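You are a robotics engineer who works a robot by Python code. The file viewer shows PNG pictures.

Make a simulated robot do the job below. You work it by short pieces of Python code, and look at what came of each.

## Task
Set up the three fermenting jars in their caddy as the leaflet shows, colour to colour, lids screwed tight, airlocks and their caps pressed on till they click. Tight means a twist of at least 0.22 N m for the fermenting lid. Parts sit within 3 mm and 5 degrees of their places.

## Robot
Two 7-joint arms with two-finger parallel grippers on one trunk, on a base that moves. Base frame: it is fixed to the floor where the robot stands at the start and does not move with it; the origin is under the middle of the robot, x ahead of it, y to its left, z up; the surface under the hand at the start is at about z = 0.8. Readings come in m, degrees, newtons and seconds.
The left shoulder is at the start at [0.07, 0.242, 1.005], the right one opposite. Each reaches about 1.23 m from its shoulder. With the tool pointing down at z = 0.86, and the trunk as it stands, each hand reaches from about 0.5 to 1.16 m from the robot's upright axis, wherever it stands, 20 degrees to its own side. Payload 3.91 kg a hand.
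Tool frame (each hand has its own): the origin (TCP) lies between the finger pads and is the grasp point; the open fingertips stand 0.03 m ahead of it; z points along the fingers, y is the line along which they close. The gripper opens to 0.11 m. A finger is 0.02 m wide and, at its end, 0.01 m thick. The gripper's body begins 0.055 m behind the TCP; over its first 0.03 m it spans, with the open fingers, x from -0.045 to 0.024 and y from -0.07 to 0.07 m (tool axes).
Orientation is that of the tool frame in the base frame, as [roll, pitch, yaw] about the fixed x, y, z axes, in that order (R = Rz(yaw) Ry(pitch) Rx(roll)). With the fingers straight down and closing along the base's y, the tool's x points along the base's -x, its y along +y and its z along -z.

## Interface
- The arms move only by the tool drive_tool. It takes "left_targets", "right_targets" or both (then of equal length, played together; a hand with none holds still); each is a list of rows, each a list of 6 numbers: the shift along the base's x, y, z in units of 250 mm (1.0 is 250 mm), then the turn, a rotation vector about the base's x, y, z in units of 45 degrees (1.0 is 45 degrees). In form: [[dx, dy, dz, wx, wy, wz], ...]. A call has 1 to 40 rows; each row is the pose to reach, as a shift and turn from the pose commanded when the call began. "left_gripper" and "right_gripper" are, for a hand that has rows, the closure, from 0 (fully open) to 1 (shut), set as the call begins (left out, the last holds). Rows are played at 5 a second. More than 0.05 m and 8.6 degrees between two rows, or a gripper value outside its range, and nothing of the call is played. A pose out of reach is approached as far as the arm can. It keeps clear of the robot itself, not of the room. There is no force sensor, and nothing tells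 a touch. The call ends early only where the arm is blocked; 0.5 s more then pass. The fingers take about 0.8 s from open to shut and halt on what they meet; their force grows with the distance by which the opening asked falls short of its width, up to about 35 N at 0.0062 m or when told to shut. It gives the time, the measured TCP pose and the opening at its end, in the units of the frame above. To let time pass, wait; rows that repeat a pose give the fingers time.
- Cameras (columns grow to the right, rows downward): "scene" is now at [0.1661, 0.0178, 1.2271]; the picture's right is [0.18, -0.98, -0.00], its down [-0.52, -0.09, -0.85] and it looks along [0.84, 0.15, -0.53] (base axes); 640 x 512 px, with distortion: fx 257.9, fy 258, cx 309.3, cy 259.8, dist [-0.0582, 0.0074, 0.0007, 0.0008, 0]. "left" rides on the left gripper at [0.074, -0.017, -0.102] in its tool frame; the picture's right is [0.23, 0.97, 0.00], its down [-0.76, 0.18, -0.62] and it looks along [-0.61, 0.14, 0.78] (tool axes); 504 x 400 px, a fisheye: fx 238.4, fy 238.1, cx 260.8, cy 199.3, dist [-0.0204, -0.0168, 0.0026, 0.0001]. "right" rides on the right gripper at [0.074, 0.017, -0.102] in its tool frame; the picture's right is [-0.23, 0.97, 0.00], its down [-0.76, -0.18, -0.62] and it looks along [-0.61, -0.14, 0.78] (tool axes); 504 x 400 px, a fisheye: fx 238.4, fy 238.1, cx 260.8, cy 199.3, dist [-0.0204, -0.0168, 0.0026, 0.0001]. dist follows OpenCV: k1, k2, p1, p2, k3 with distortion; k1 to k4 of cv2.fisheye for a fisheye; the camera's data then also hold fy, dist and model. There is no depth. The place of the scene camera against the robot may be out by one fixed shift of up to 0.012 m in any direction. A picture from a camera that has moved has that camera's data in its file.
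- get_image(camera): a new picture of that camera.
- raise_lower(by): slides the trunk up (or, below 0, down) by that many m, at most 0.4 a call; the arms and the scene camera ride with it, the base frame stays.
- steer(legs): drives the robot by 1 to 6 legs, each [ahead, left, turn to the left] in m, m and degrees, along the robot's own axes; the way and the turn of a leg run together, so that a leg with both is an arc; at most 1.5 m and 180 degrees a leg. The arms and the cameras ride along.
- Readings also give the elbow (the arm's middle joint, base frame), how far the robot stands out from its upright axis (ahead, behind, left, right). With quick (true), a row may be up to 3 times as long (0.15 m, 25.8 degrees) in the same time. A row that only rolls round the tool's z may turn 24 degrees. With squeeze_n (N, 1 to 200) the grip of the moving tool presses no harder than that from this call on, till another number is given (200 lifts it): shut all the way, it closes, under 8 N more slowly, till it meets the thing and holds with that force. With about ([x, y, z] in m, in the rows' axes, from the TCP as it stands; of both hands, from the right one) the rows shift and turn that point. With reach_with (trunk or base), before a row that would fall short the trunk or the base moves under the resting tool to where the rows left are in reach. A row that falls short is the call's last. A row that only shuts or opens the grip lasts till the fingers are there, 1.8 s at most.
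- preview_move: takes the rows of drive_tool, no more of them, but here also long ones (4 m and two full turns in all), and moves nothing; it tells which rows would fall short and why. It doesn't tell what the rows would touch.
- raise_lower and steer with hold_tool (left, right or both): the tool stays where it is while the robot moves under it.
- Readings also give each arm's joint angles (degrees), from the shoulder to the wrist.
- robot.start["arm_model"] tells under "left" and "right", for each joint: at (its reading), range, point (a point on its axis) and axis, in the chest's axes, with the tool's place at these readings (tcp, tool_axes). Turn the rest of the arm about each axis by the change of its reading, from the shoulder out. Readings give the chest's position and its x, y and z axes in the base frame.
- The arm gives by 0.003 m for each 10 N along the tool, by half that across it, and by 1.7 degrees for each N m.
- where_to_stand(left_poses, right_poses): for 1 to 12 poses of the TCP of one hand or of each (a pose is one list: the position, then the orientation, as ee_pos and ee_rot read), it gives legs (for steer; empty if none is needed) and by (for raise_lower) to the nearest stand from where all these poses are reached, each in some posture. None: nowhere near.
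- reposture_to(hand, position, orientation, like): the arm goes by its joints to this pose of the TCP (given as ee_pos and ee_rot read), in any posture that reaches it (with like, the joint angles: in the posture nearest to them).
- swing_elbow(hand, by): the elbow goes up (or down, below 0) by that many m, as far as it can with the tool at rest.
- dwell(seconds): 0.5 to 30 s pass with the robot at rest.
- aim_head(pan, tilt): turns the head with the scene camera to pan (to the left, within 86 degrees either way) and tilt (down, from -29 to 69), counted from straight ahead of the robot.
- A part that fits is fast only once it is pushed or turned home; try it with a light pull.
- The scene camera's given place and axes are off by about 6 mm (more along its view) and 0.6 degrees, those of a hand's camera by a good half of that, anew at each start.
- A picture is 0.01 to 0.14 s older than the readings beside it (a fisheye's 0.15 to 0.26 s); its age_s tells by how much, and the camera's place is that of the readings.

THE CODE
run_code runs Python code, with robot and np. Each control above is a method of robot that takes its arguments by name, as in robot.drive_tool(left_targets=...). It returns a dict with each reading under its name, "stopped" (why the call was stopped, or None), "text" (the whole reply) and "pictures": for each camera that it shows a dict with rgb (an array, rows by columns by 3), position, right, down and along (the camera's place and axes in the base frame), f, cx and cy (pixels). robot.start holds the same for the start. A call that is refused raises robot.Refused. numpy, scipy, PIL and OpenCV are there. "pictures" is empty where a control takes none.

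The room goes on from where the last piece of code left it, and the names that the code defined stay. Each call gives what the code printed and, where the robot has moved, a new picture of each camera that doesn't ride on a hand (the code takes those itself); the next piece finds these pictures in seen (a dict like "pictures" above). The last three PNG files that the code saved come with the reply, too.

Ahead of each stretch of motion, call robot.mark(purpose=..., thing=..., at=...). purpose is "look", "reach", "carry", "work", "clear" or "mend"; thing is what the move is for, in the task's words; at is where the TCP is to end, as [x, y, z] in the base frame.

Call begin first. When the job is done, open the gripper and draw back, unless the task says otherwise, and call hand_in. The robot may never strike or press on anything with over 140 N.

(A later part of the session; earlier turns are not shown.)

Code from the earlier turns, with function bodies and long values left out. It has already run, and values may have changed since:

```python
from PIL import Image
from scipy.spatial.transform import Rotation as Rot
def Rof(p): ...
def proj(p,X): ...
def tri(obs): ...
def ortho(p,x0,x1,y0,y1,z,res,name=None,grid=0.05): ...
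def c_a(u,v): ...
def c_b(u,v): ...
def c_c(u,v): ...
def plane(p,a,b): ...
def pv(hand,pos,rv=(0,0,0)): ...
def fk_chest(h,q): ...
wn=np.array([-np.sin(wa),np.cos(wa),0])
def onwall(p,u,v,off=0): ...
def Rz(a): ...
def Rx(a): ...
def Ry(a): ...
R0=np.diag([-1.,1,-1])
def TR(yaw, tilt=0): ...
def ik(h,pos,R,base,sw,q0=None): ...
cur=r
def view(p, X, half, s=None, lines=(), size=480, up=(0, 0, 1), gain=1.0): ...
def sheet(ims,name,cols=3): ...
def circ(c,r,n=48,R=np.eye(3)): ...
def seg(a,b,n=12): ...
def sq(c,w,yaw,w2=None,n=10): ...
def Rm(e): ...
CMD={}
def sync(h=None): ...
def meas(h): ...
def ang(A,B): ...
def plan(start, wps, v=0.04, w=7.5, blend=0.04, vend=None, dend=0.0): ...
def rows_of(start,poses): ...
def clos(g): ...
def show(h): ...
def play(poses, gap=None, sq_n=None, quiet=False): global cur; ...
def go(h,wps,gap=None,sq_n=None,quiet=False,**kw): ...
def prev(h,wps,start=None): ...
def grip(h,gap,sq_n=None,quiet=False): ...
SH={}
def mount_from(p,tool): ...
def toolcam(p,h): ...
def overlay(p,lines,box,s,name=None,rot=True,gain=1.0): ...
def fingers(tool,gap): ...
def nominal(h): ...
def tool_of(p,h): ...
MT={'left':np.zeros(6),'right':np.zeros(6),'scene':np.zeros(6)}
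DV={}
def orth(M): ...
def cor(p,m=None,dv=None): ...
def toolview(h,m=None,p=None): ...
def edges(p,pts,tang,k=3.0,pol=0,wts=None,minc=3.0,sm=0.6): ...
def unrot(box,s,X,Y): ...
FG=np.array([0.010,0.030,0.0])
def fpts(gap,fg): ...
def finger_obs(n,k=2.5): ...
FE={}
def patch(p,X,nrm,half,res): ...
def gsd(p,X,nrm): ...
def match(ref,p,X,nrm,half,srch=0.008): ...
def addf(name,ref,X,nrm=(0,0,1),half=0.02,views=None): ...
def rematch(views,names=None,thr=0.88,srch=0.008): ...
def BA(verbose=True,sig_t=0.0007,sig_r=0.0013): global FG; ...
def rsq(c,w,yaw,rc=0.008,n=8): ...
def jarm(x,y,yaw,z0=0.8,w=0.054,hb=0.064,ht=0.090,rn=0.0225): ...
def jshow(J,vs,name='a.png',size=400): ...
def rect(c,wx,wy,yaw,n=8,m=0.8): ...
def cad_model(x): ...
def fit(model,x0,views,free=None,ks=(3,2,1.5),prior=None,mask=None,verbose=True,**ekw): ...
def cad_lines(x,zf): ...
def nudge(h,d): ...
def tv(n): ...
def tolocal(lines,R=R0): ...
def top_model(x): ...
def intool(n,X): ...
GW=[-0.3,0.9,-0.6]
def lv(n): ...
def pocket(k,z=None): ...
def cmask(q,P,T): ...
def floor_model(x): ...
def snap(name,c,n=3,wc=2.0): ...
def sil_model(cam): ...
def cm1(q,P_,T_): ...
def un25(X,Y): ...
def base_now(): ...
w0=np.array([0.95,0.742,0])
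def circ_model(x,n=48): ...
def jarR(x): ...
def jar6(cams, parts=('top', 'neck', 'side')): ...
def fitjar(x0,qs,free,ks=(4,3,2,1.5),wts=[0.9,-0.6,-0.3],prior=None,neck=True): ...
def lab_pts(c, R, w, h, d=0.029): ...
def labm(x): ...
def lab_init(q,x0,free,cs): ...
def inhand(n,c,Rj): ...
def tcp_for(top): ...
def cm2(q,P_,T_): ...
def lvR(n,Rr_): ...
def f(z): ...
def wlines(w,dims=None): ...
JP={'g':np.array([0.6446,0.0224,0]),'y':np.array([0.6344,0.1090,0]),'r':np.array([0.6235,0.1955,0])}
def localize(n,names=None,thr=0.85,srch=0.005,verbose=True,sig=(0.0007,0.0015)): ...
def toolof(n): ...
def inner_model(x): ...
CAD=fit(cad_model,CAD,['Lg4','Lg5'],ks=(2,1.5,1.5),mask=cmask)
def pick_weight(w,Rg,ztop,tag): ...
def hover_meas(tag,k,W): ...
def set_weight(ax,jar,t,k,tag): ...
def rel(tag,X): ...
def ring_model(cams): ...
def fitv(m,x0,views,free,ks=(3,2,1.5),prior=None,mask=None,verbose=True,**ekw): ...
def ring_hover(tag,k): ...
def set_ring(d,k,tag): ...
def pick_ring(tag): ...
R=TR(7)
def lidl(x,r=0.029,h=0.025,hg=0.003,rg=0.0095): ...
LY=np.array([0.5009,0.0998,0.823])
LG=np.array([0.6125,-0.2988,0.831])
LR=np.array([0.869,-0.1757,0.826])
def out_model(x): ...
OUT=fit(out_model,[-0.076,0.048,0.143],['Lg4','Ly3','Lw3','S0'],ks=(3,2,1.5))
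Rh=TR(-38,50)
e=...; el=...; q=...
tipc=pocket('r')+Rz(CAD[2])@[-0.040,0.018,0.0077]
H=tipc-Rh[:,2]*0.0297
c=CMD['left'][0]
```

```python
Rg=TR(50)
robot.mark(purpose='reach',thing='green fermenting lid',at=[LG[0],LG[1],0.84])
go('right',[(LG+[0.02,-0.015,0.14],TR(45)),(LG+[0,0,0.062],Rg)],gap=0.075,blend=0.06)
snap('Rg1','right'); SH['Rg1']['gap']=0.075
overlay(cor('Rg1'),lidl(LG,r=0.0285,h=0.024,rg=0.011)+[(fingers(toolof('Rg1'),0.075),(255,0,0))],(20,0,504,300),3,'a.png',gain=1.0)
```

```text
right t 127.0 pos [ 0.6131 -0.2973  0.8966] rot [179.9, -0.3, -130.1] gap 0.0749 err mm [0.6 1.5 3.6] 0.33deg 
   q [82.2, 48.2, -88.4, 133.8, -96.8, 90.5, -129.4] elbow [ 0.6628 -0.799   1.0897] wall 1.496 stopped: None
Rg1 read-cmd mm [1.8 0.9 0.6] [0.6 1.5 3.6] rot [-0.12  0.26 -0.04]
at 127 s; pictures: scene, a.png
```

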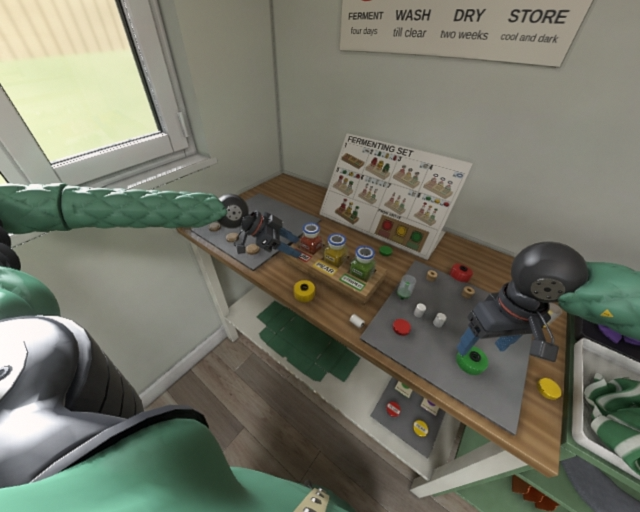

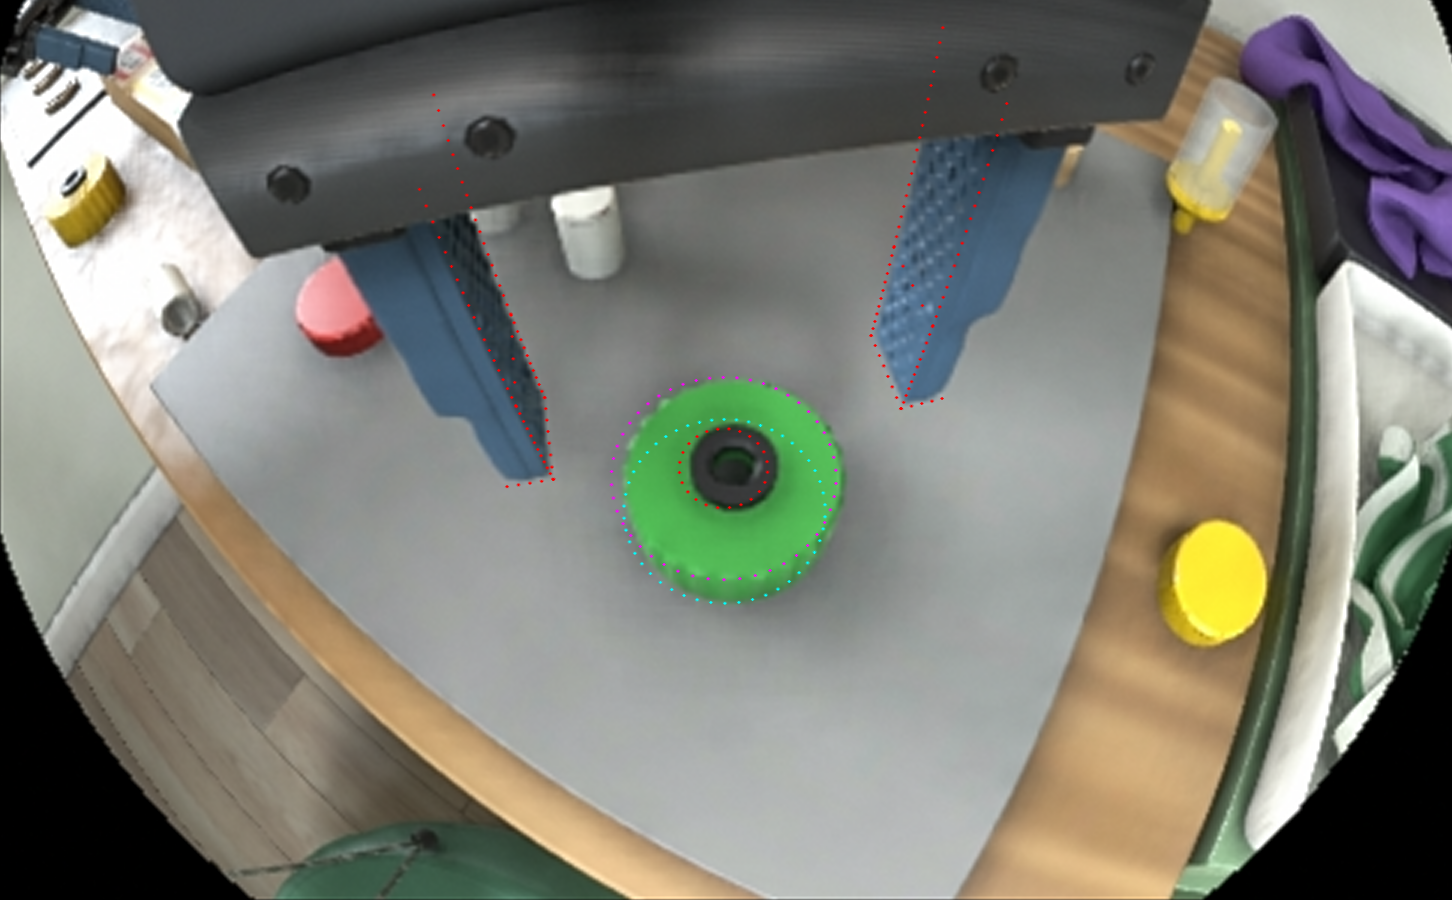

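```python
nudge('right',[1,1,1.5]); SH['Rg1']['cmd']=CMD['right']
finger_obs('Rg1',2)
rematch(['Rg1'],names=['gl','ycap','m5','yl'],thr=0.8,srch=0.006); print({k:list(FE[k]['obs']) for k in ['gl','ycap','m5','yl']})
keep={k:v for k,v in DV.items()}
BA(False); print(MT,FG,DV.get('Rg1'))
def cyl(c,r,h,cam,R=np.eye(3),n=48):
    t=np.linspace(0,2*np.pi,n,endpoint=False); u=np.stack([np.cos(t),np.sin(t),0*t],1); T=np.stack([-np.sin(t),np.cos(t),0*t],1)
    cl=R.T@(cam-np.array(c)); P=r*u; P[:,2]-=h*(((cl-P)*u).sum(1)>0)
    return np.array(c)+P@R.T,T@R.T
def lid_m(x,cam):
    # cx,cy,ztop,r,h,rg,hg,rx,ry
    R=Rot.from_rotvec([x[7],x[8],0]).as_matrix(); c=np.array(x[:3])
    a,b=cyl(c,x[3],x[4],cam,R); d,e=cyl(c+R[:,2]*x[6],x[5],x[6],cam,R,32)
    return np.vstack([a,d]),np.vstack([b,-e])
LW={'g':[-0.5,1,-0.5],'y':[0.5,0.5,-1],'r':[1,-0.5,-0.5]}
LD=[0.0285,0.024,0.011,0.004,0,0]
ly=fitv(lid_m,np.r_[LY,LD],['Lg4','Lg5','Lh1','S0','S2','Rg1'],[0,1,2,3,4,5,6],ks=(3,2,1.5),wts=LW['y'],pol=1,minc=3)
lg=fitv(lid_m,np.r_[0.6143,-0.3003,0.831,ly[3:]],['Rg1'],[0,1,2,3,5],ks=(4,3,2,1.5),wts=LW['g'],pol=1,minc=3,prior={2:(ly[2]+0.008,0.0003)})
sheet([view(cor(v),x[:3]-[0,0,0.01],0.04,lines=[lid_m(x,cor(v)['position'])[0]],size=480,gain=1.0) for x,v in [(ly,'Lg4'),(ly,'Lh1'),(lg,'Rg1')]],'b.png',3)
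```

```text
{'gl': ['S0', 'S1', 'S2', 'Rg1'], 'ycap': ['S0', 'S1', 'S2', 'Rg1'], 'm5': ['S0', 'S1', 'S2'], 'yl': ['S0', 'S2', 'Lg4', 'S3']}
{'left': array([-0.0052, -0.0006,  0.0093, -0.0004, -0.0027, -0.0039]), 'right': array([-0.0023, -0.0004, -0.0003,  0.003 ,  0.0064, -0.001 ]), 'scene': array([ 0.0028,  0.0021,  0.0072, -0.0021,  0.0045, -0.0018])} [0.0097 0.0294 0.0004] [-0.0001  0.0006  0.      0.0004  0.0001 -0.0001]
[0.5001 0.0994 0.8229 0.0271 0.0252 0.0105 0.0045 0.     0.    ] n [68, 63, 74, 80, 80, 61] med px 0.20
[ 0.6139 -0.3002  0.8309  0.0277  0.0252  0.0108  0.0045  0.      0.    ] n [80] med px 0.20
at 127 s; pictures: b.png
```

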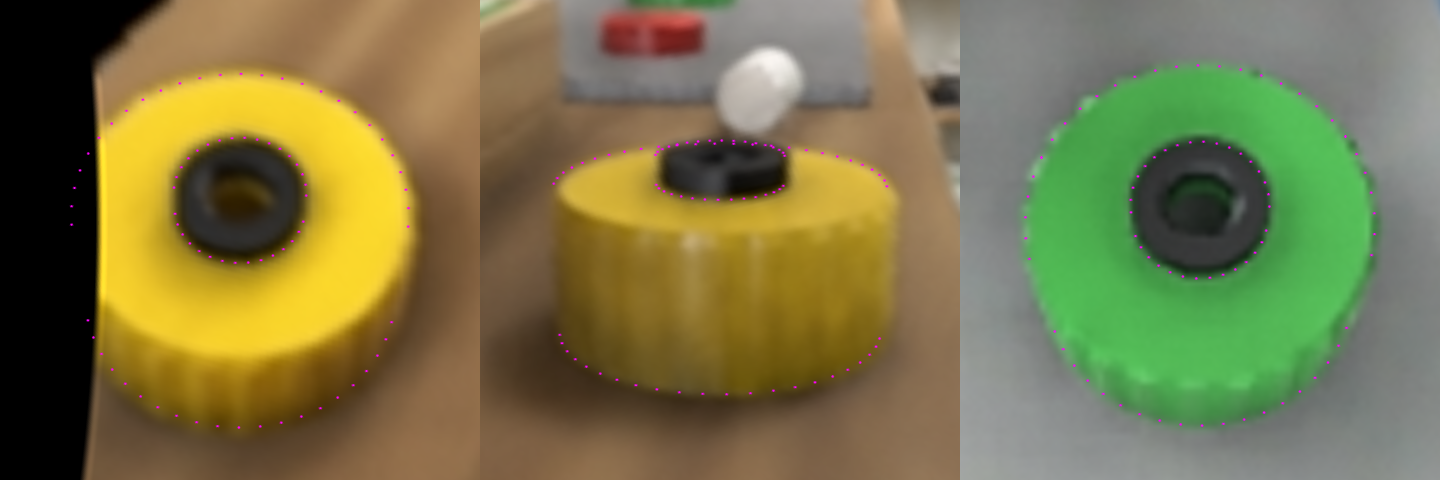

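```python
g=rel('Rg1',lg); print(g)
go('right',[(g+[0,0,0.009],Rg)],v=0.025,quiet=True)
grip('right',0.0,sq_n=25)
snap('Rg2','right')
li=fitv(lid_m,np.r_[0,0,-0.009,lg[3:]],[lv('Rg2')],[0,1,2],ks=(4,3,2,1.5),wts=LW['g'],pol=1,minc=3)
li2=fitv(lid_m,li,[lv('Rg2')],[0,1,3,5],ks=(2,1.5),wts=LW['g'],pol=1,minc=3)
assert 0.052<cur['right_finger_gap']<0.058
c=CMD['right'][0]; Rs=TR(85); JP['g']=np.array([0.6445,0.0220,0]); P=JP['g']-Rz(85)@[li[0],li[1],0]
robot.mark(purpose='carry',thing='green fermenting lid',at=[P[0],P[1],0.925])
wp=[(c+[0,0,0.125],Rg),([P[0],P[1],0.968],Rs),([P[0],P[1],0.947],Rs)]
prev('right',wp)
go('right',wp,blend=[0.07,0.02],vend=0.005)
snap('Rg3','right'); snap('Lh2','left'); snap('S6','scene',5)
a=overlay(cor('Rg3'),[],(60,20,460,280),3.3,'a.png')
b=overlay(cor('Lh2'),[],(110,140,310,280),6,'b.png')
```

```text
[ 0.6143 -0.3003  0.8313]
right t 129.4 pos [ 0.6119 -0.2999  0.8401] rot [-180.0, -0.1, -130.0] gap 0.0552 err mm [-2.4  0.4 -0.2] 0.10deg 
   q [78.8, 48.4, -91.9, 132.9, -102.8, 87.5, -129.9] elbow [ 0.6602 -0.7992  1.0639] wall 1.496 stopped: None
Rg2 read-cmd mm [-1.4 -0.7 -0. ] [-2.4  0.4 -0.2] rot [-0.07  0.04 -0.01]
[ 0.0022 -0.0002 -0.0083  0.0277  0.0252  0.0108  0.0045  0.      0.    ] n [78] med px 0.34
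[ 0.0023 -0.0002 -0.0083  0.0277  0.0252  0.0106  0.0045  0.      0.    ] n [77] med px 0.31
every row is in reach
right t 132.6 pos [0.6423 0.02   0.9463] rot [-179.8, 0.0, -95.1] gap 0.0552 err mm [-1.8  0.2 -0.7] 0.22deg 
   q [87.3, 13.1, -86.8, 103.5, -92.6, 93.0, -159.5] elbow [ 0.7324 -0.4758  1.121 ] wall 1.183 stopped: None
Rg3 read-cmd mm [-0.  -0.  -0.3] [-1.8  0.2 -0.7] rot [-0.03 -0.2  -0.13]
Lh2 read-cmd mm [0.8 1.4 3.9] [1.5 2.2 3.6] rot [-0.32 -0.37  0.06]
at 133 s; pictures: scene, a.png, b.png
```

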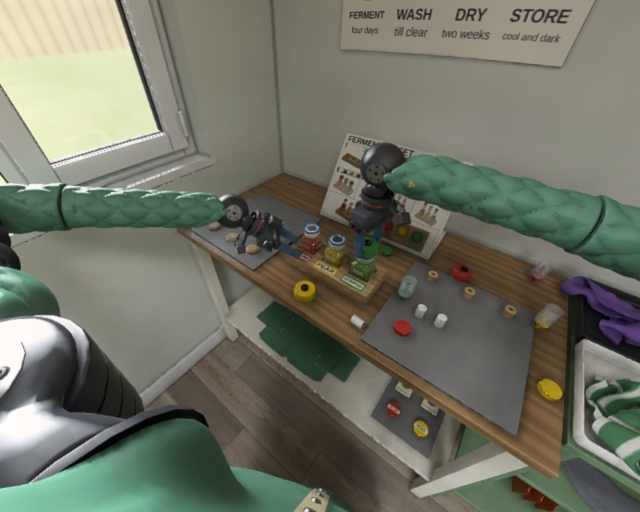

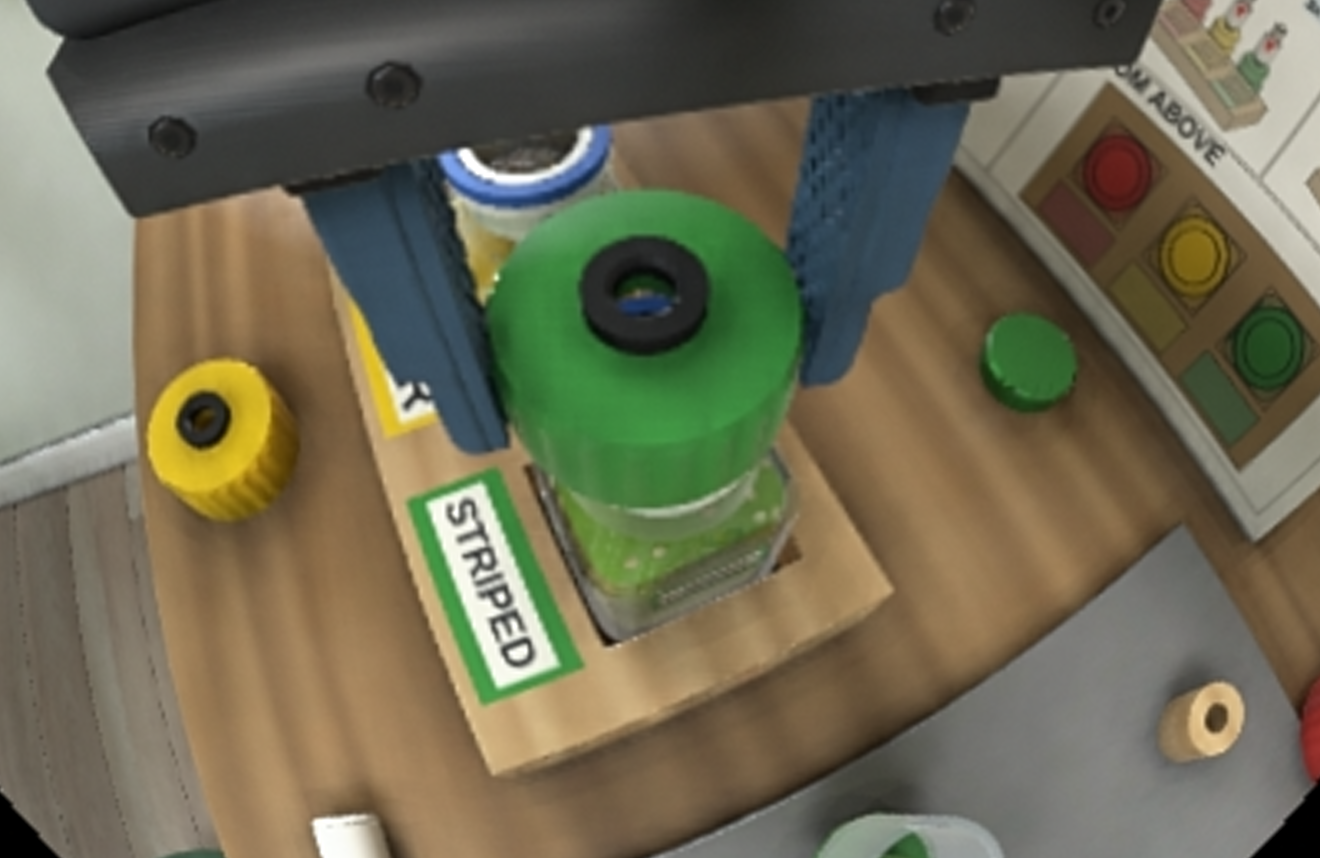

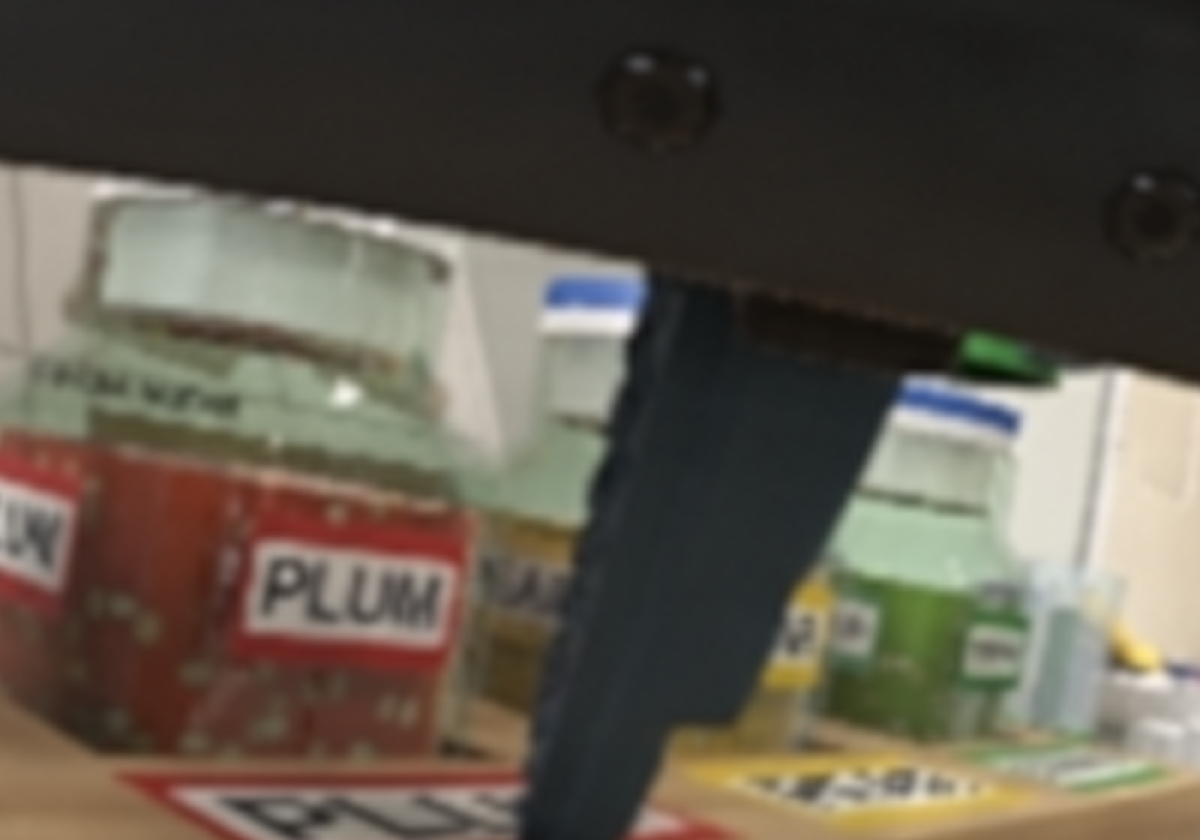

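```python
for k,(dx,dy) in {'cc0':(OUT[0],-OUT[2]),'cc1':(OUT[1],-OUT[2])}.items():
    addf(k,'Lg4',np.array([CAD[0],CAD[1],CAD[3]])+Rz(CAD[2])@[dx,dy,0],half=0.008,views=['none'])
rematch(['Rg3'],names=[k for k in FE if k[:3] in('clg','lab','cly') or k[:2] in('lf','b1','yl','m4')],thr=0.85,srch=0.005)
print([k for k in FE if 'Rg3' in FE[k]['obs']])
BA(False); print(MT['right'],DV['Rg3'])
def lid_meas(tag,k,x0):
    a=fitv(lid_m,x0,[lv(tag)],[0,1,2],ks=(3,2,1.5),wts=LW[k],pol=1,minc=3)
    t,Rt=toolof(tag); ax=t+Rt@R0@a[:3]; print('tool',t,'cmd',SH[tag]['cmd'][0],'lid top',ax,'jar',JP[k]); return a,ax,t
li,ax,t=lid_meas('Rg3','g',li)
q=cor('Rg3')
xj=fit(top_model,[*JP['g'][:2],6.9,0.869,0.0513,0.0102],['Rg3'],free=[0,1,2,3],ks=(2,1.5),wts=GW,pol=1,minc=2,prior={3:(0.869,0.0003)},mask=lambda q,P_,T_: proj(q,P_)[:,1]<128)
overlay(q,[cad_model(CAD)[0],(top_model(xj)[0],(255,255,0)),(circ([*JP['g'][:2],0.8995],0.024),(0,255,255)),(circ([*JP['y'][:2],0.907],0.024),(0,255,255)),(lid_m(np.r_[ax,li[3:]],q['position'])[0],(255,0,0))],(180,60,360,250),5.5,'a.png')
```

```text
['lf30', 'lf31', 'lf40', 'b1', 'yl', 'lab30', 'lab31', 'clg0', 'clg1', 'clg2', 'clg3']
[-0.002  -0.0001 -0.0005  0.0045  0.0042 -0.0004] [-0.0012 -0.0001  0.0012 -0.0002 -0.     -0.0007]
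[ 0.0026 -0.0002 -0.0085  0.0277  0.0252  0.0108  0.0045  0.      0.    ] n [79] med px 0.45
tool [0.6425 0.0197 0.948 ] cmd [0.6441 0.0198 0.947 ] lid top [0.643  0.0223 0.9394] jar [0.6445 0.022  0.    ]
[0.6454 0.0213 6.6324 0.869  0.0513 0.0102] n [21] med px 0.12
at 133 s; pictures: a.png
```

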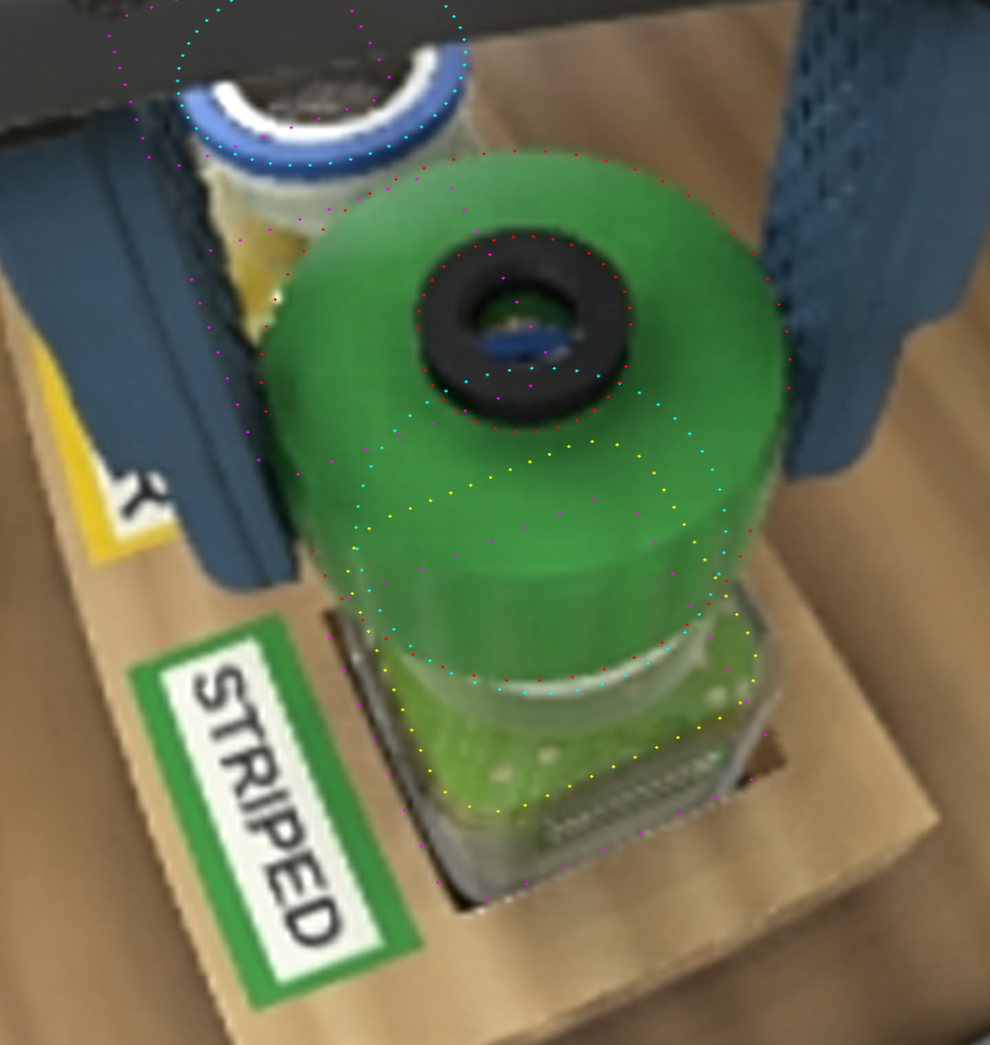

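```python
c=CMD['right'][0]; d=np.array([0.0019,-0.0005,0])
go('right',[(c+d+[0,0,-0.004],Rs),(c+d+[0,0,-0.0225],Rs)],blend=0.003,v=0.005,vend=0.003)
snap('Rg4','right'); snap('Lh3','left'); localize('Rg4',['cl','lab','lf','b1','yl'],sig=(0.0015,0.002))
li,ax,t=lid_meas('Rg4','g',li)
a=overlay(cor('Rg4'),[],(180,60,360,250),4,'a.png')
def neck_lines(k,zs=(0.899,0.907)): return [(circ([*JP[k][:2],z],0.024,24),(255,0,255)) for z in zs]
b=view(cor('Lh3'),[*JP['g'][:2],0.89],0.045,size=600); Image.fromarray(b).save('b.png')
```

```text
right t 134.0 pos [0.6444 0.0197 0.9266] rot [180.0, 0.1, -95.3] gap 0.0552 err mm [-1.6  0.4  2.1] 0.32deg 
   q [86.1, 13.3, -87.8, 103.2, -93.9, 91.8, -159.8] elbow [ 0.7319 -0.4772  1.1053] wall 1.185 stopped: None
Rg4 read-cmd mm [-0.8  1.1  1. ] [-1.6  0.4  2.1] rot [ 0.12 -0.   -0.25]
Lh3 read-cmd mm [0.6 1.6 3.9] [0.  2.7 5.3] rot [-0.3  -0.41  0.15]
Rg4 ['lf30', 'lf31', 'lf40', 'b1', 'yl', 'lab30', 'lab31', 'clg0', 'clg1', 'clg2', 'clg3'] dv [-0.1 -0.2 -0.3] [ 0.    0.04 -0.09] rms px 0.14
[ 0.0035 -0.0003 -0.0092  0.0277  0.0252  0.0108  0.0045  0.      0.    ] n [70] med px 0.21
tool [0.6453 0.0194 0.925 ] cmd [0.646  0.0193 0.9245] lid top [0.646  0.0228 0.9158] jar [0.6445 0.022  0.    ]
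at 134 s; pictures: scene, a.png, b.png
```

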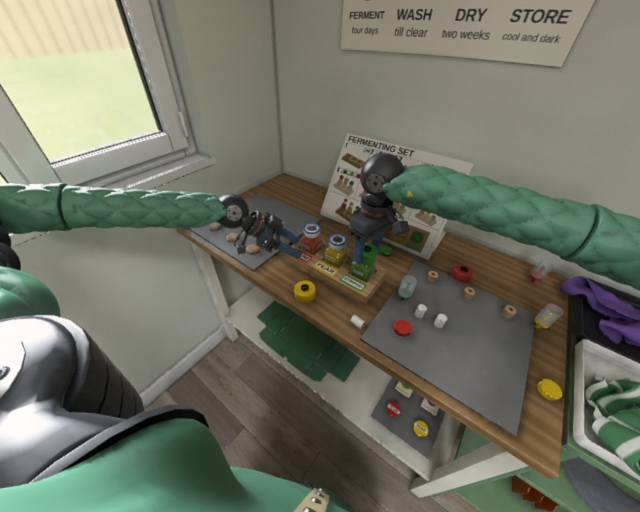

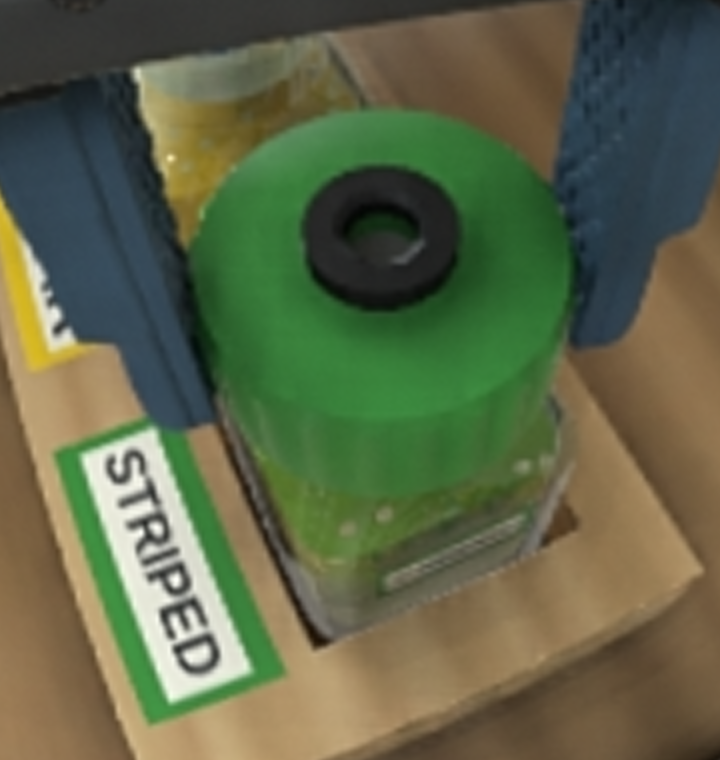

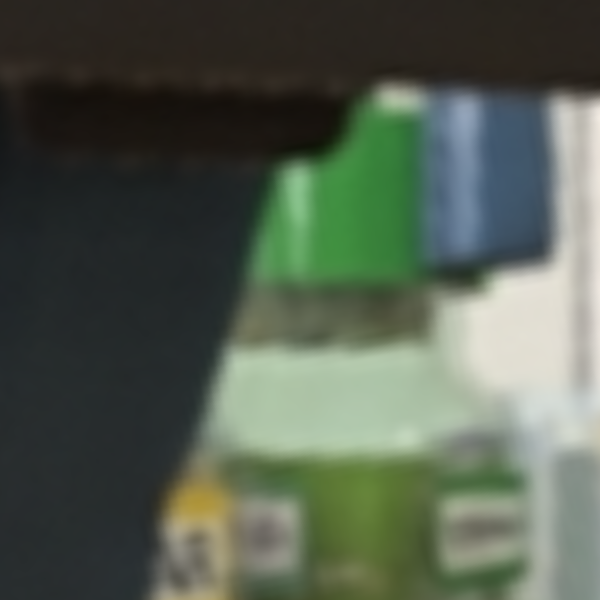

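```python
def turn(h,piv,deg,dz,step=18,first_dz=0.0,sq_n=None,gap=None,last=None):
    c,Rc=CMD[h]; ax=c+Rc@piv
    n=int(np.ceil(abs(deg)/step)); A=list(np.linspace(0,deg,n+1)[1:])
    poses=[]
    for a in A:
        Rn=Rz(-a)@Rc; poses.append((ax-Rn@piv+[0,0,first_dz+dz*a/deg],Rn))
    rows=[[float(v) for v in np.r_[(p-c)/0.25,0,0,-a/45]] for (p,_),a in zip(poses,A)]
    global cur
    kw={h+'_targets':rows}
    if sq_n is not None: kw['squeeze_n']=sq_n
    if gap is not None: kw[h+'_gripper']=clos(gap)
    cur=robot.drive_tool(**kw); CMD[h]=poses[-1]
    if cur['stopped']: print(cur['text'])
    show(h)
PIV=R0@np.array([0.0027,-0.0002,0])
robot.mark(purpose='work',thing='green fermenting lid',at=list(CMD['right'][0]-[0,0,0.005]))
try: turn('right',PIV,160,-0.0013,step=16,first_dz=-0.002,sq_n=12)
except robot.Refused as e:
    print('refused',e); turn('right',PIV,160,-0.0013,step=8.4,first_dz=-0.002,sq_n=12)
snap('Rg5','right'); snap('Lh4','left'); localize('Rg5',['cl','lab','lf','b1','yl'],sig=(0.0015,0.002))
li,ax,t=lid_meas('Rg5','g',li)
sheet([overlay(cor(n),[],(160,60,360,250),3.6) for n in ('Rg4','Rg5')],'a.png',2)
sheet([view(cor(n),[*JP['g'][:2],0.885],0.045,size=600) for n in ('Lh3','Lh4')],'b.png',2)
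```

```text
refused row 1 steps farther than a row can; nothing moved
right t 138.4 pos [0.6444 0.0234 0.9238] rot [-179.8, 0.5, 105.0] gap 0.0555 err mm [-1.6 -1.2  2.6] 0.54deg 
   q [82.8, 12.4, -84.5, 102.4, -96.2, 95.6, -0.6] elbow [ 0.7283 -0.4691  1.0763] wall 1.176 stopped: None
Rg5 read-cmd mm [-0.2 -1.   1.6] [-1.6 -1.2  2.6] rot [-0.52  0.09  0.04]
Lh4 read-cmd mm [0.6 1.4 4. ] [0.1 2.4 5.3] rot [-0.32 -0.37  0.1 ]
Rg5 ['yl', 'lab20', 'lab31', 'cly0', 'cly1', 'cly2', 'clg1', 'clg2', 'clg3'] dv [-2.3  0.4  0.5] [0.03 0.06 1.39] rms px 0.12
[ 0.002  -0.0002 -0.0074  0.0277  0.0252  0.0108  0.0045  0.      0.    ] n [80] med px 0.51
tool [0.645  0.0247 0.9227] cmd [0.646  0.0246 0.9212] lid top [0.6454 0.0226 0.9153] jar [0.6445 0.022  0.    ]
at 138 s; pictures: scene, a.png, b.png
```

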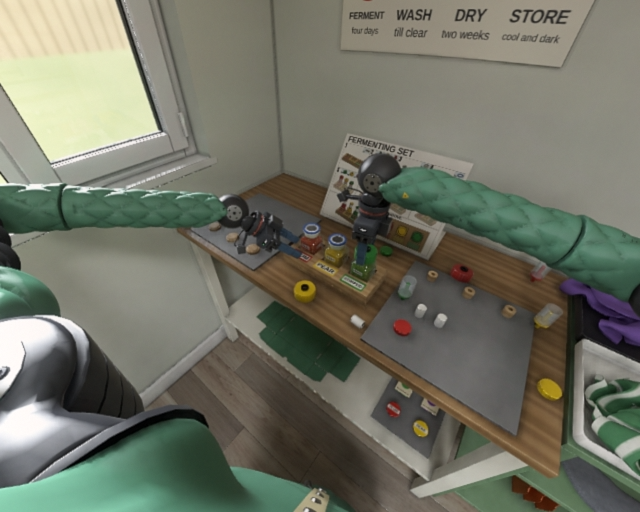

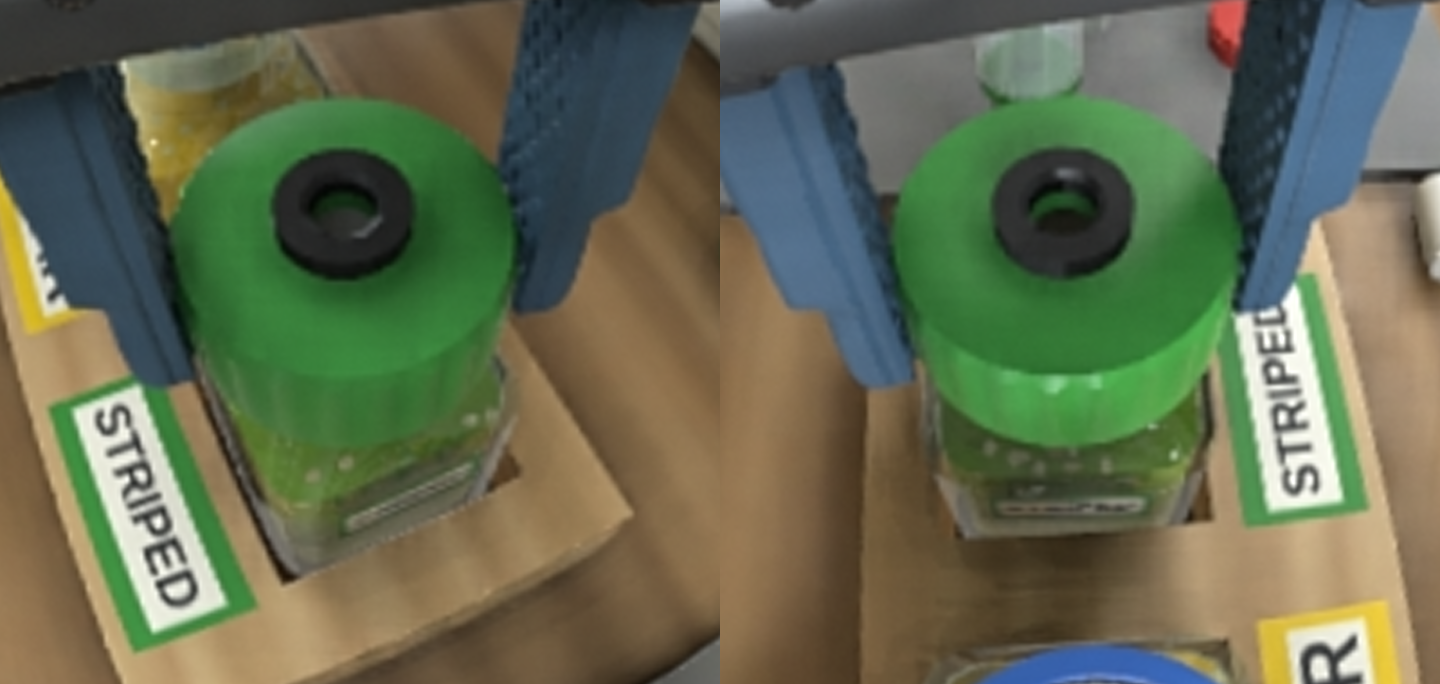

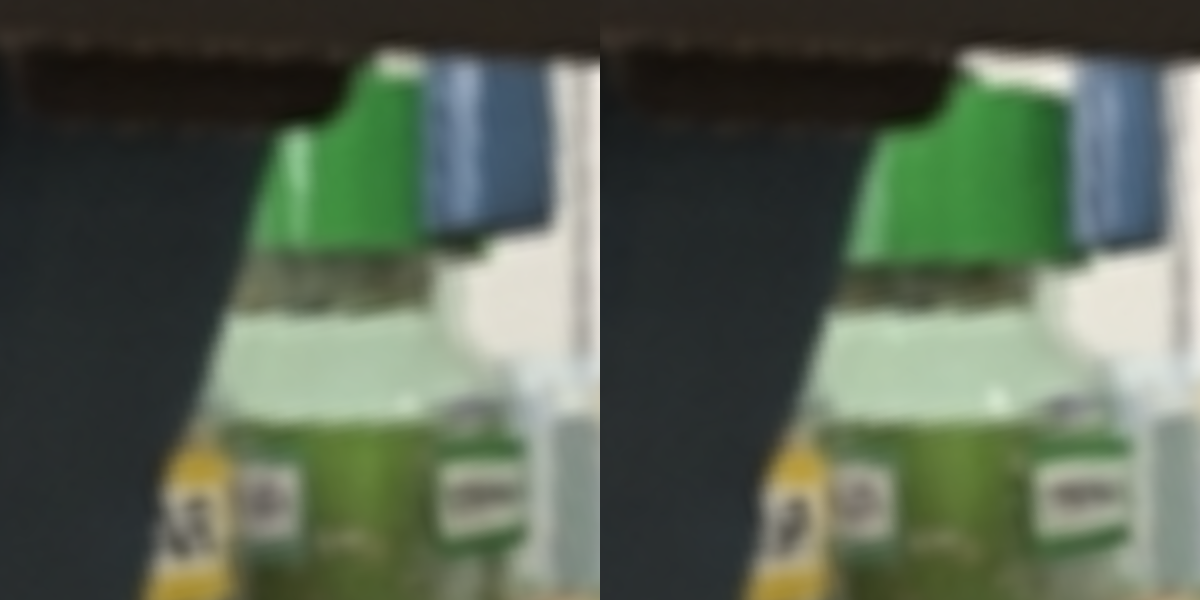

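```python
try: turn('right',PIV,164,-0.0018,step=14)
except robot.Refused as e:
    print('refused',e); turn('right',PIV,164,-0.0018,step=8.4)
snap('Rg6','right'); snap('Lh5','left'); snap('S7','scene')
sheet([overlay(cor(n),[],(160,60,360,250),3.6) for n in ('Rg5','Rg6')],'a.png',2)
sheet([view(cor(n),[*JP['g'][:2],0.885],0.045,size=600) for n in ('Lh4','Lh5')],'b.png',2)
```

```text
right t 141.2 pos [0.6468 0.0195 0.9211] rot [-180.0, 0.3, -59.0] gap 0.0555 err mm [-0.9 -0.   1.7] 0.30deg 
   q [79.1, 12.7, -80.3, 103.1, -99.2, 98.8, 162.7] elbow [ 0.7243 -0.4755  1.0407] wall 1.182 stopped: None
Rg6 read-cmd mm [-0.2 -0.1  1.8] [-0.9 -0.   1.7] rot [0.27 0.11 0.07]
Lh5 read-cmd mm [0.7 1.6 4. ] [0.2 2.6 5.3] rot [-0.29 -0.4   0.14]
at 141 s; pictures: scene, a.png, b.png
```

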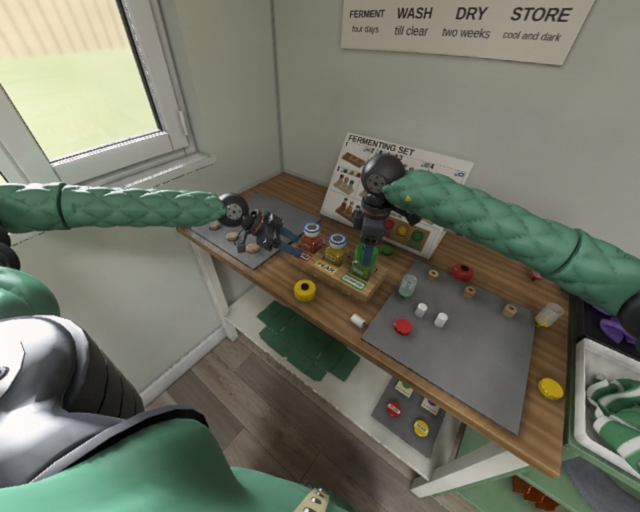

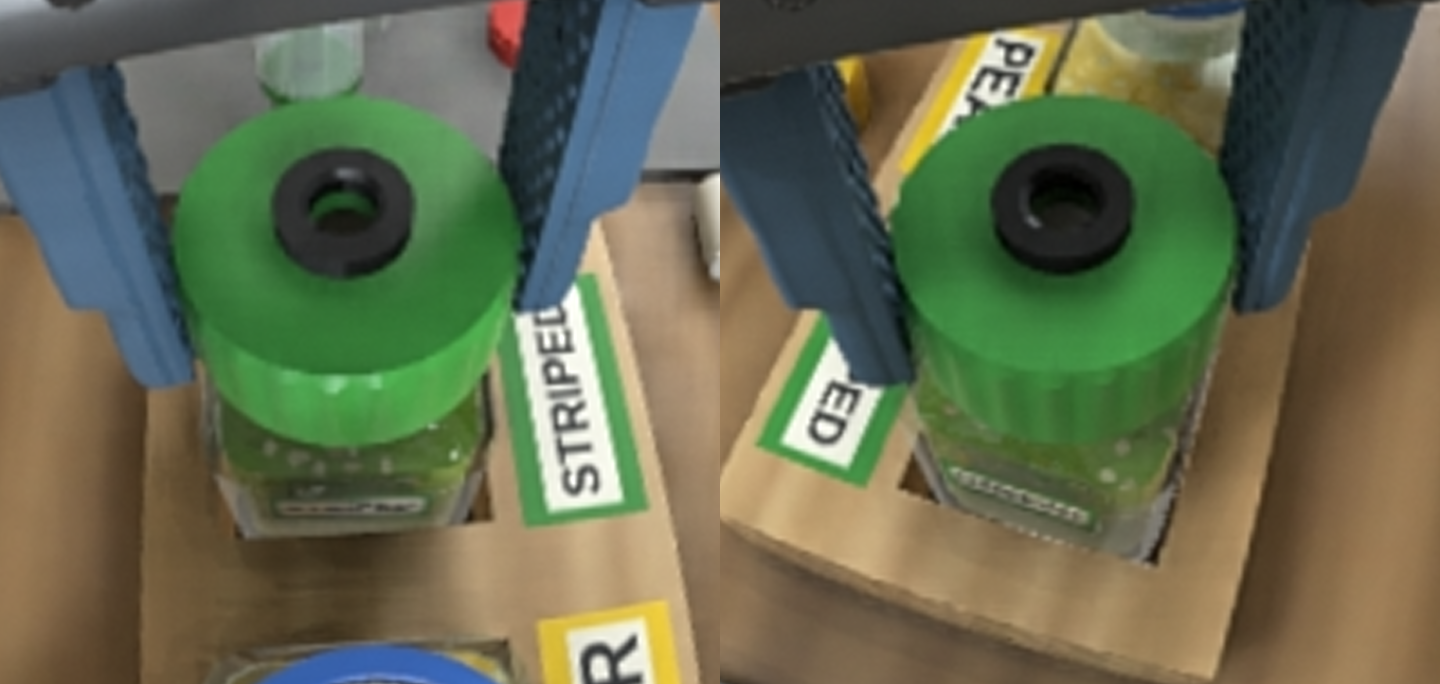

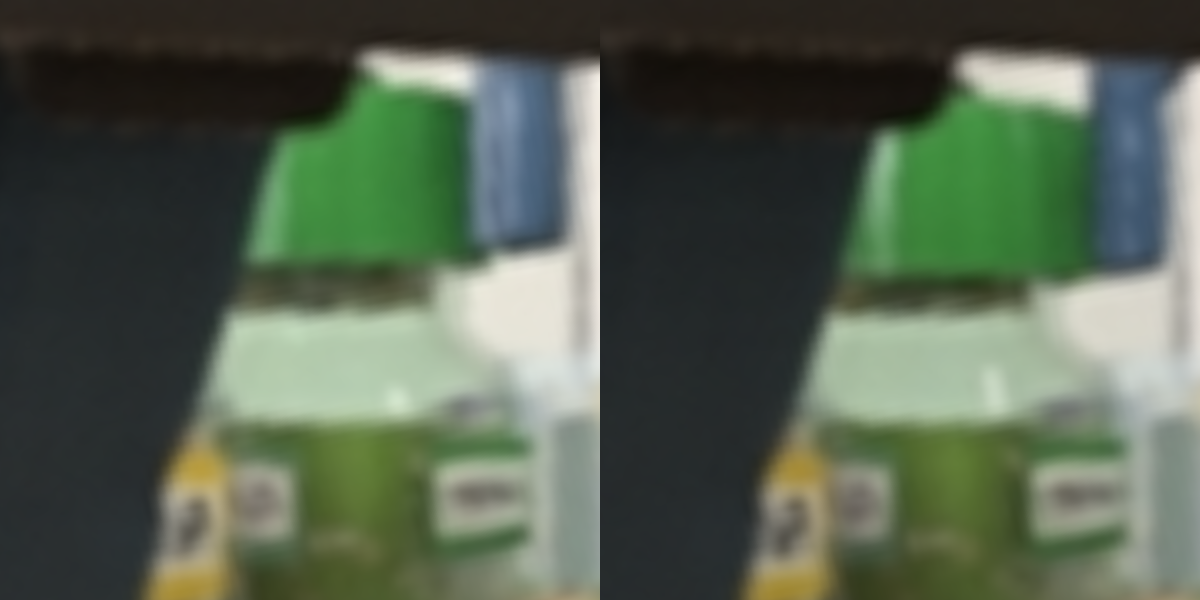

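```python
def spin(h,deg,to=None,step=22,sq_n=None,gap=None,quiet=False):
    # roll about the vertical, clockwise for deg>0, drifting the TCP to 'to'
    global cur
    c,Rc=CMD[h]; to=c if to is None else np.array(to); n=int(np.ceil(abs(deg)/step)); fs=np.linspace(0,1,n+1)[1:]
    kw={h+'_targets':[[float(v) for v in np.r_[(to-c)*f/0.25,0,0,-deg*f/45]] for f in fs]}
    if sq_n is not None: kw['squeeze_n']=sq_n
    if gap is not None: kw[h+'_gripper']=clos(gap)
    cur=robot.drive_tool(**kw); CMD[h]=(to,Rz(-deg)@Rc)
    if cur['stopped']: print(cur['text'])
    if not quiet: show(h)
grip('right',0.065,quiet=True)
c,Rc=CMD['right']; axis=c+Rc@PIV; axis[2]=c[2]+0.0012; print(axis)
spin('right',-320,to=axis)
grip('right',0.0,sq_n=12)
snap('Rg7','right'); localize('Rg7',['cl','lab','lf','b1','yl'],sig=(0.0015,0.002))
li,ax,t=lid_meas('Rg7','g',np.r_[0,0,-0.008,li[3:]])
xj=fit(top_model,[*JP['g'][:2],4,0.869,0.0513,0.0102],['Rg7'],free=[0,1,2,3],ks=(2,1.5),wts=GW,pol=1,minc=2,prior={3:(0.869,0.0003)},mask=lambda q,P_,T_: proj(q,P_)[:,1]<128)
overlay(cor('Rg7'),[cad_model(CAD)[0],(top_model(xj)[0],(255,255,0)),(lid_m(np.r_[ax,li[3:]],cor('Rg7')['position'])[0],(255,0,0))],(160,60,360,250),4.5,'a.png')
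```

```text
[0.6465 0.0219 0.9206]
right t 145.2 pos [0.6441 0.0214 0.9204] rot [-179.8, 0.0, -98.8] gap 0.0645 err mm [-2.4 -0.5 -0.2] 0.28deg 
   q [87.4, 13.0, -89.4, 103.0, -92.9, 90.4, -156.0] elbow [ 0.7324 -0.4755  1.1131] wall 1.183 stopped: None
right t 146.7 pos [0.6439 0.0222 0.9213] rot [179.8, -0.2, -99.0] gap 0.0557 err mm [-2.6  0.3  0.7] 0.28deg 
   q [87.4, 13.1, -89.3, 102.9, -92.7, 90.5, -156.2] elbow [ 0.7324 -0.4755  1.1131] wall 1.183 stopped: None
Rg7 read-cmd mm [-0.2 -2.1 -0.2] [-2.6  0.3  0.7] rot [-0.16  0.24  0.04]
Rg7 ['lf30', 'lf31', 'lf40', 'b1', 'yl', 'lab30', 'lab31', 'clg0', 'clg1', 'clg2', 'clg3'] dv [-1.2 -0.3 -0.6] [-0.15 -0.25  0.12] rms px 0.18
[ 0.0012 -0.0003 -0.0074  0.0277  0.0252  0.0108  0.0045  0.      0.    ] n [73] med px 0.29
tool [0.6448 0.0209 0.9201] cmd [0.6465 0.0219 0.9206] lid top [0.6453 0.0221 0.9127] jar [0.6445 0.022  0.    ]
[0.6449 0.0207 4.5216 0.869  0.0513 0.0102] n [15] med px 0.14
at 147 s; pictures: scene, a.png
```

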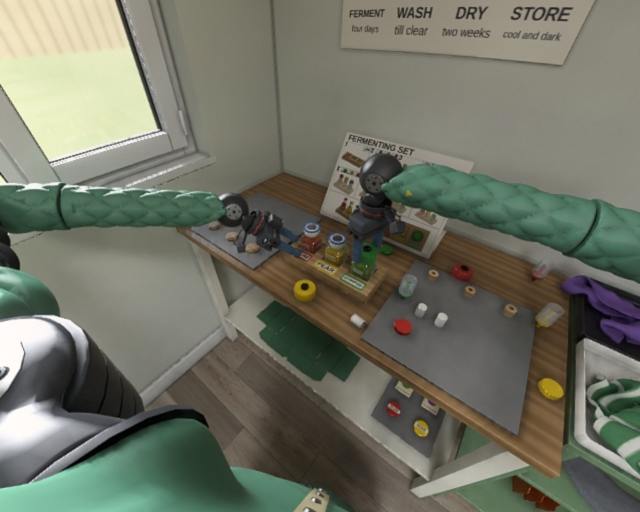

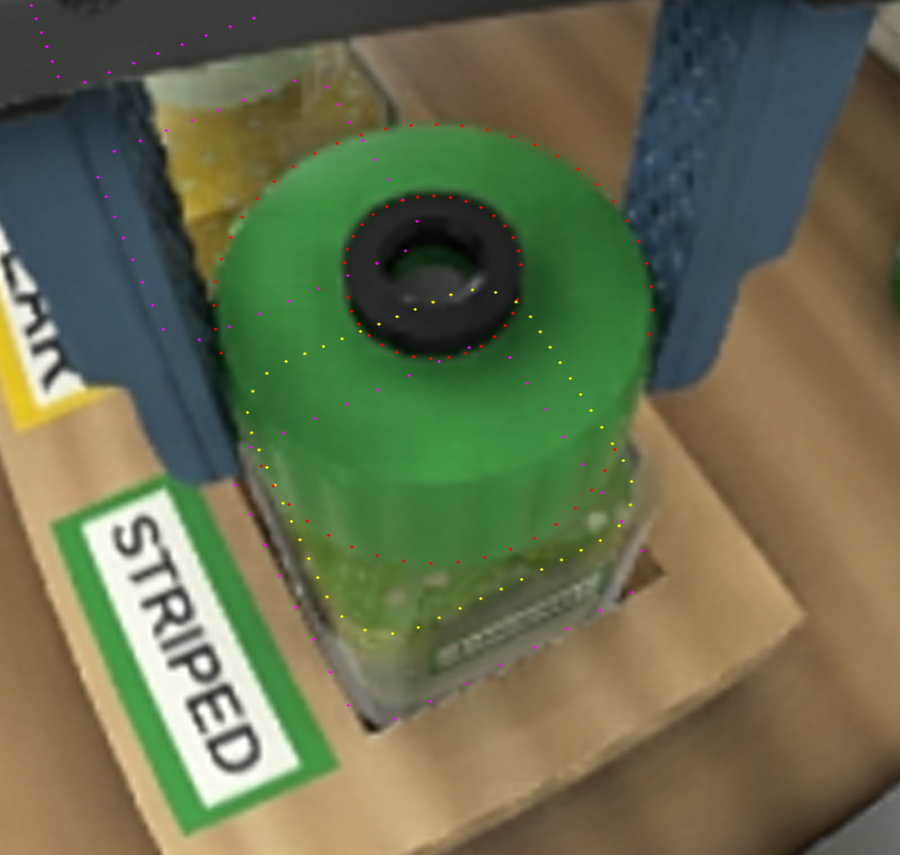

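```python
def twist(tag):
    snap(tag,'right'); a=SH[tag]['raw'][1]; b=meas('right')[1]; cm=CMD['right'][1]
    e=[np.degrees(Rot.from_matrix(x@cm.T).as_rotvec()[2]) for x in (a,b)]
    print('wind-up deg',np.round(e,2),'-> about %.2f N m'%(np.mean(e)/1.7))
spin('right',120,to=CMD['right'][0]-[0.0005,0,0.0018],step=15)
twist('Rg8'); snap('Lh6','left')
sheet([overlay(cor(n),[],(160,60,360,250),3.6) for n in ('Rg7','Rg8')],'a.png',2)
sheet([view(cor(n),[*JP['g'][:2],0.885],0.045,size=600) for n in ('Lh5','Lh6')],'b.png',2)
```

```text
right t 148.7 pos [0.6438 0.0214 0.9196] rot [-179.8, 0.0, 140.4] gap 0.0559 err mm [-2.2 -0.5  0.8] 0.63deg 
   q [85.2, 13.0, -87.2, 102.9, -94.5, 92.7, -35.6] elbow [ 0.7328 -0.474   1.093 ] wall 1.182 stopped: None
Rg8 read-cmd mm [-1.2 -2.1  1.2] [-2.2 -0.5  0.8] rot [-0.21  0.06 -0.56]
wind-up deg [-0.52 -0.6 ] -> about -0.33 N m
Lh6 read-cmd mm [0.8 1.4 3.9] [0.3 1.3 4.2] rot [-0.3  -0.41  0.14]
at 149 s; pictures: scene, a.png, b.png
```

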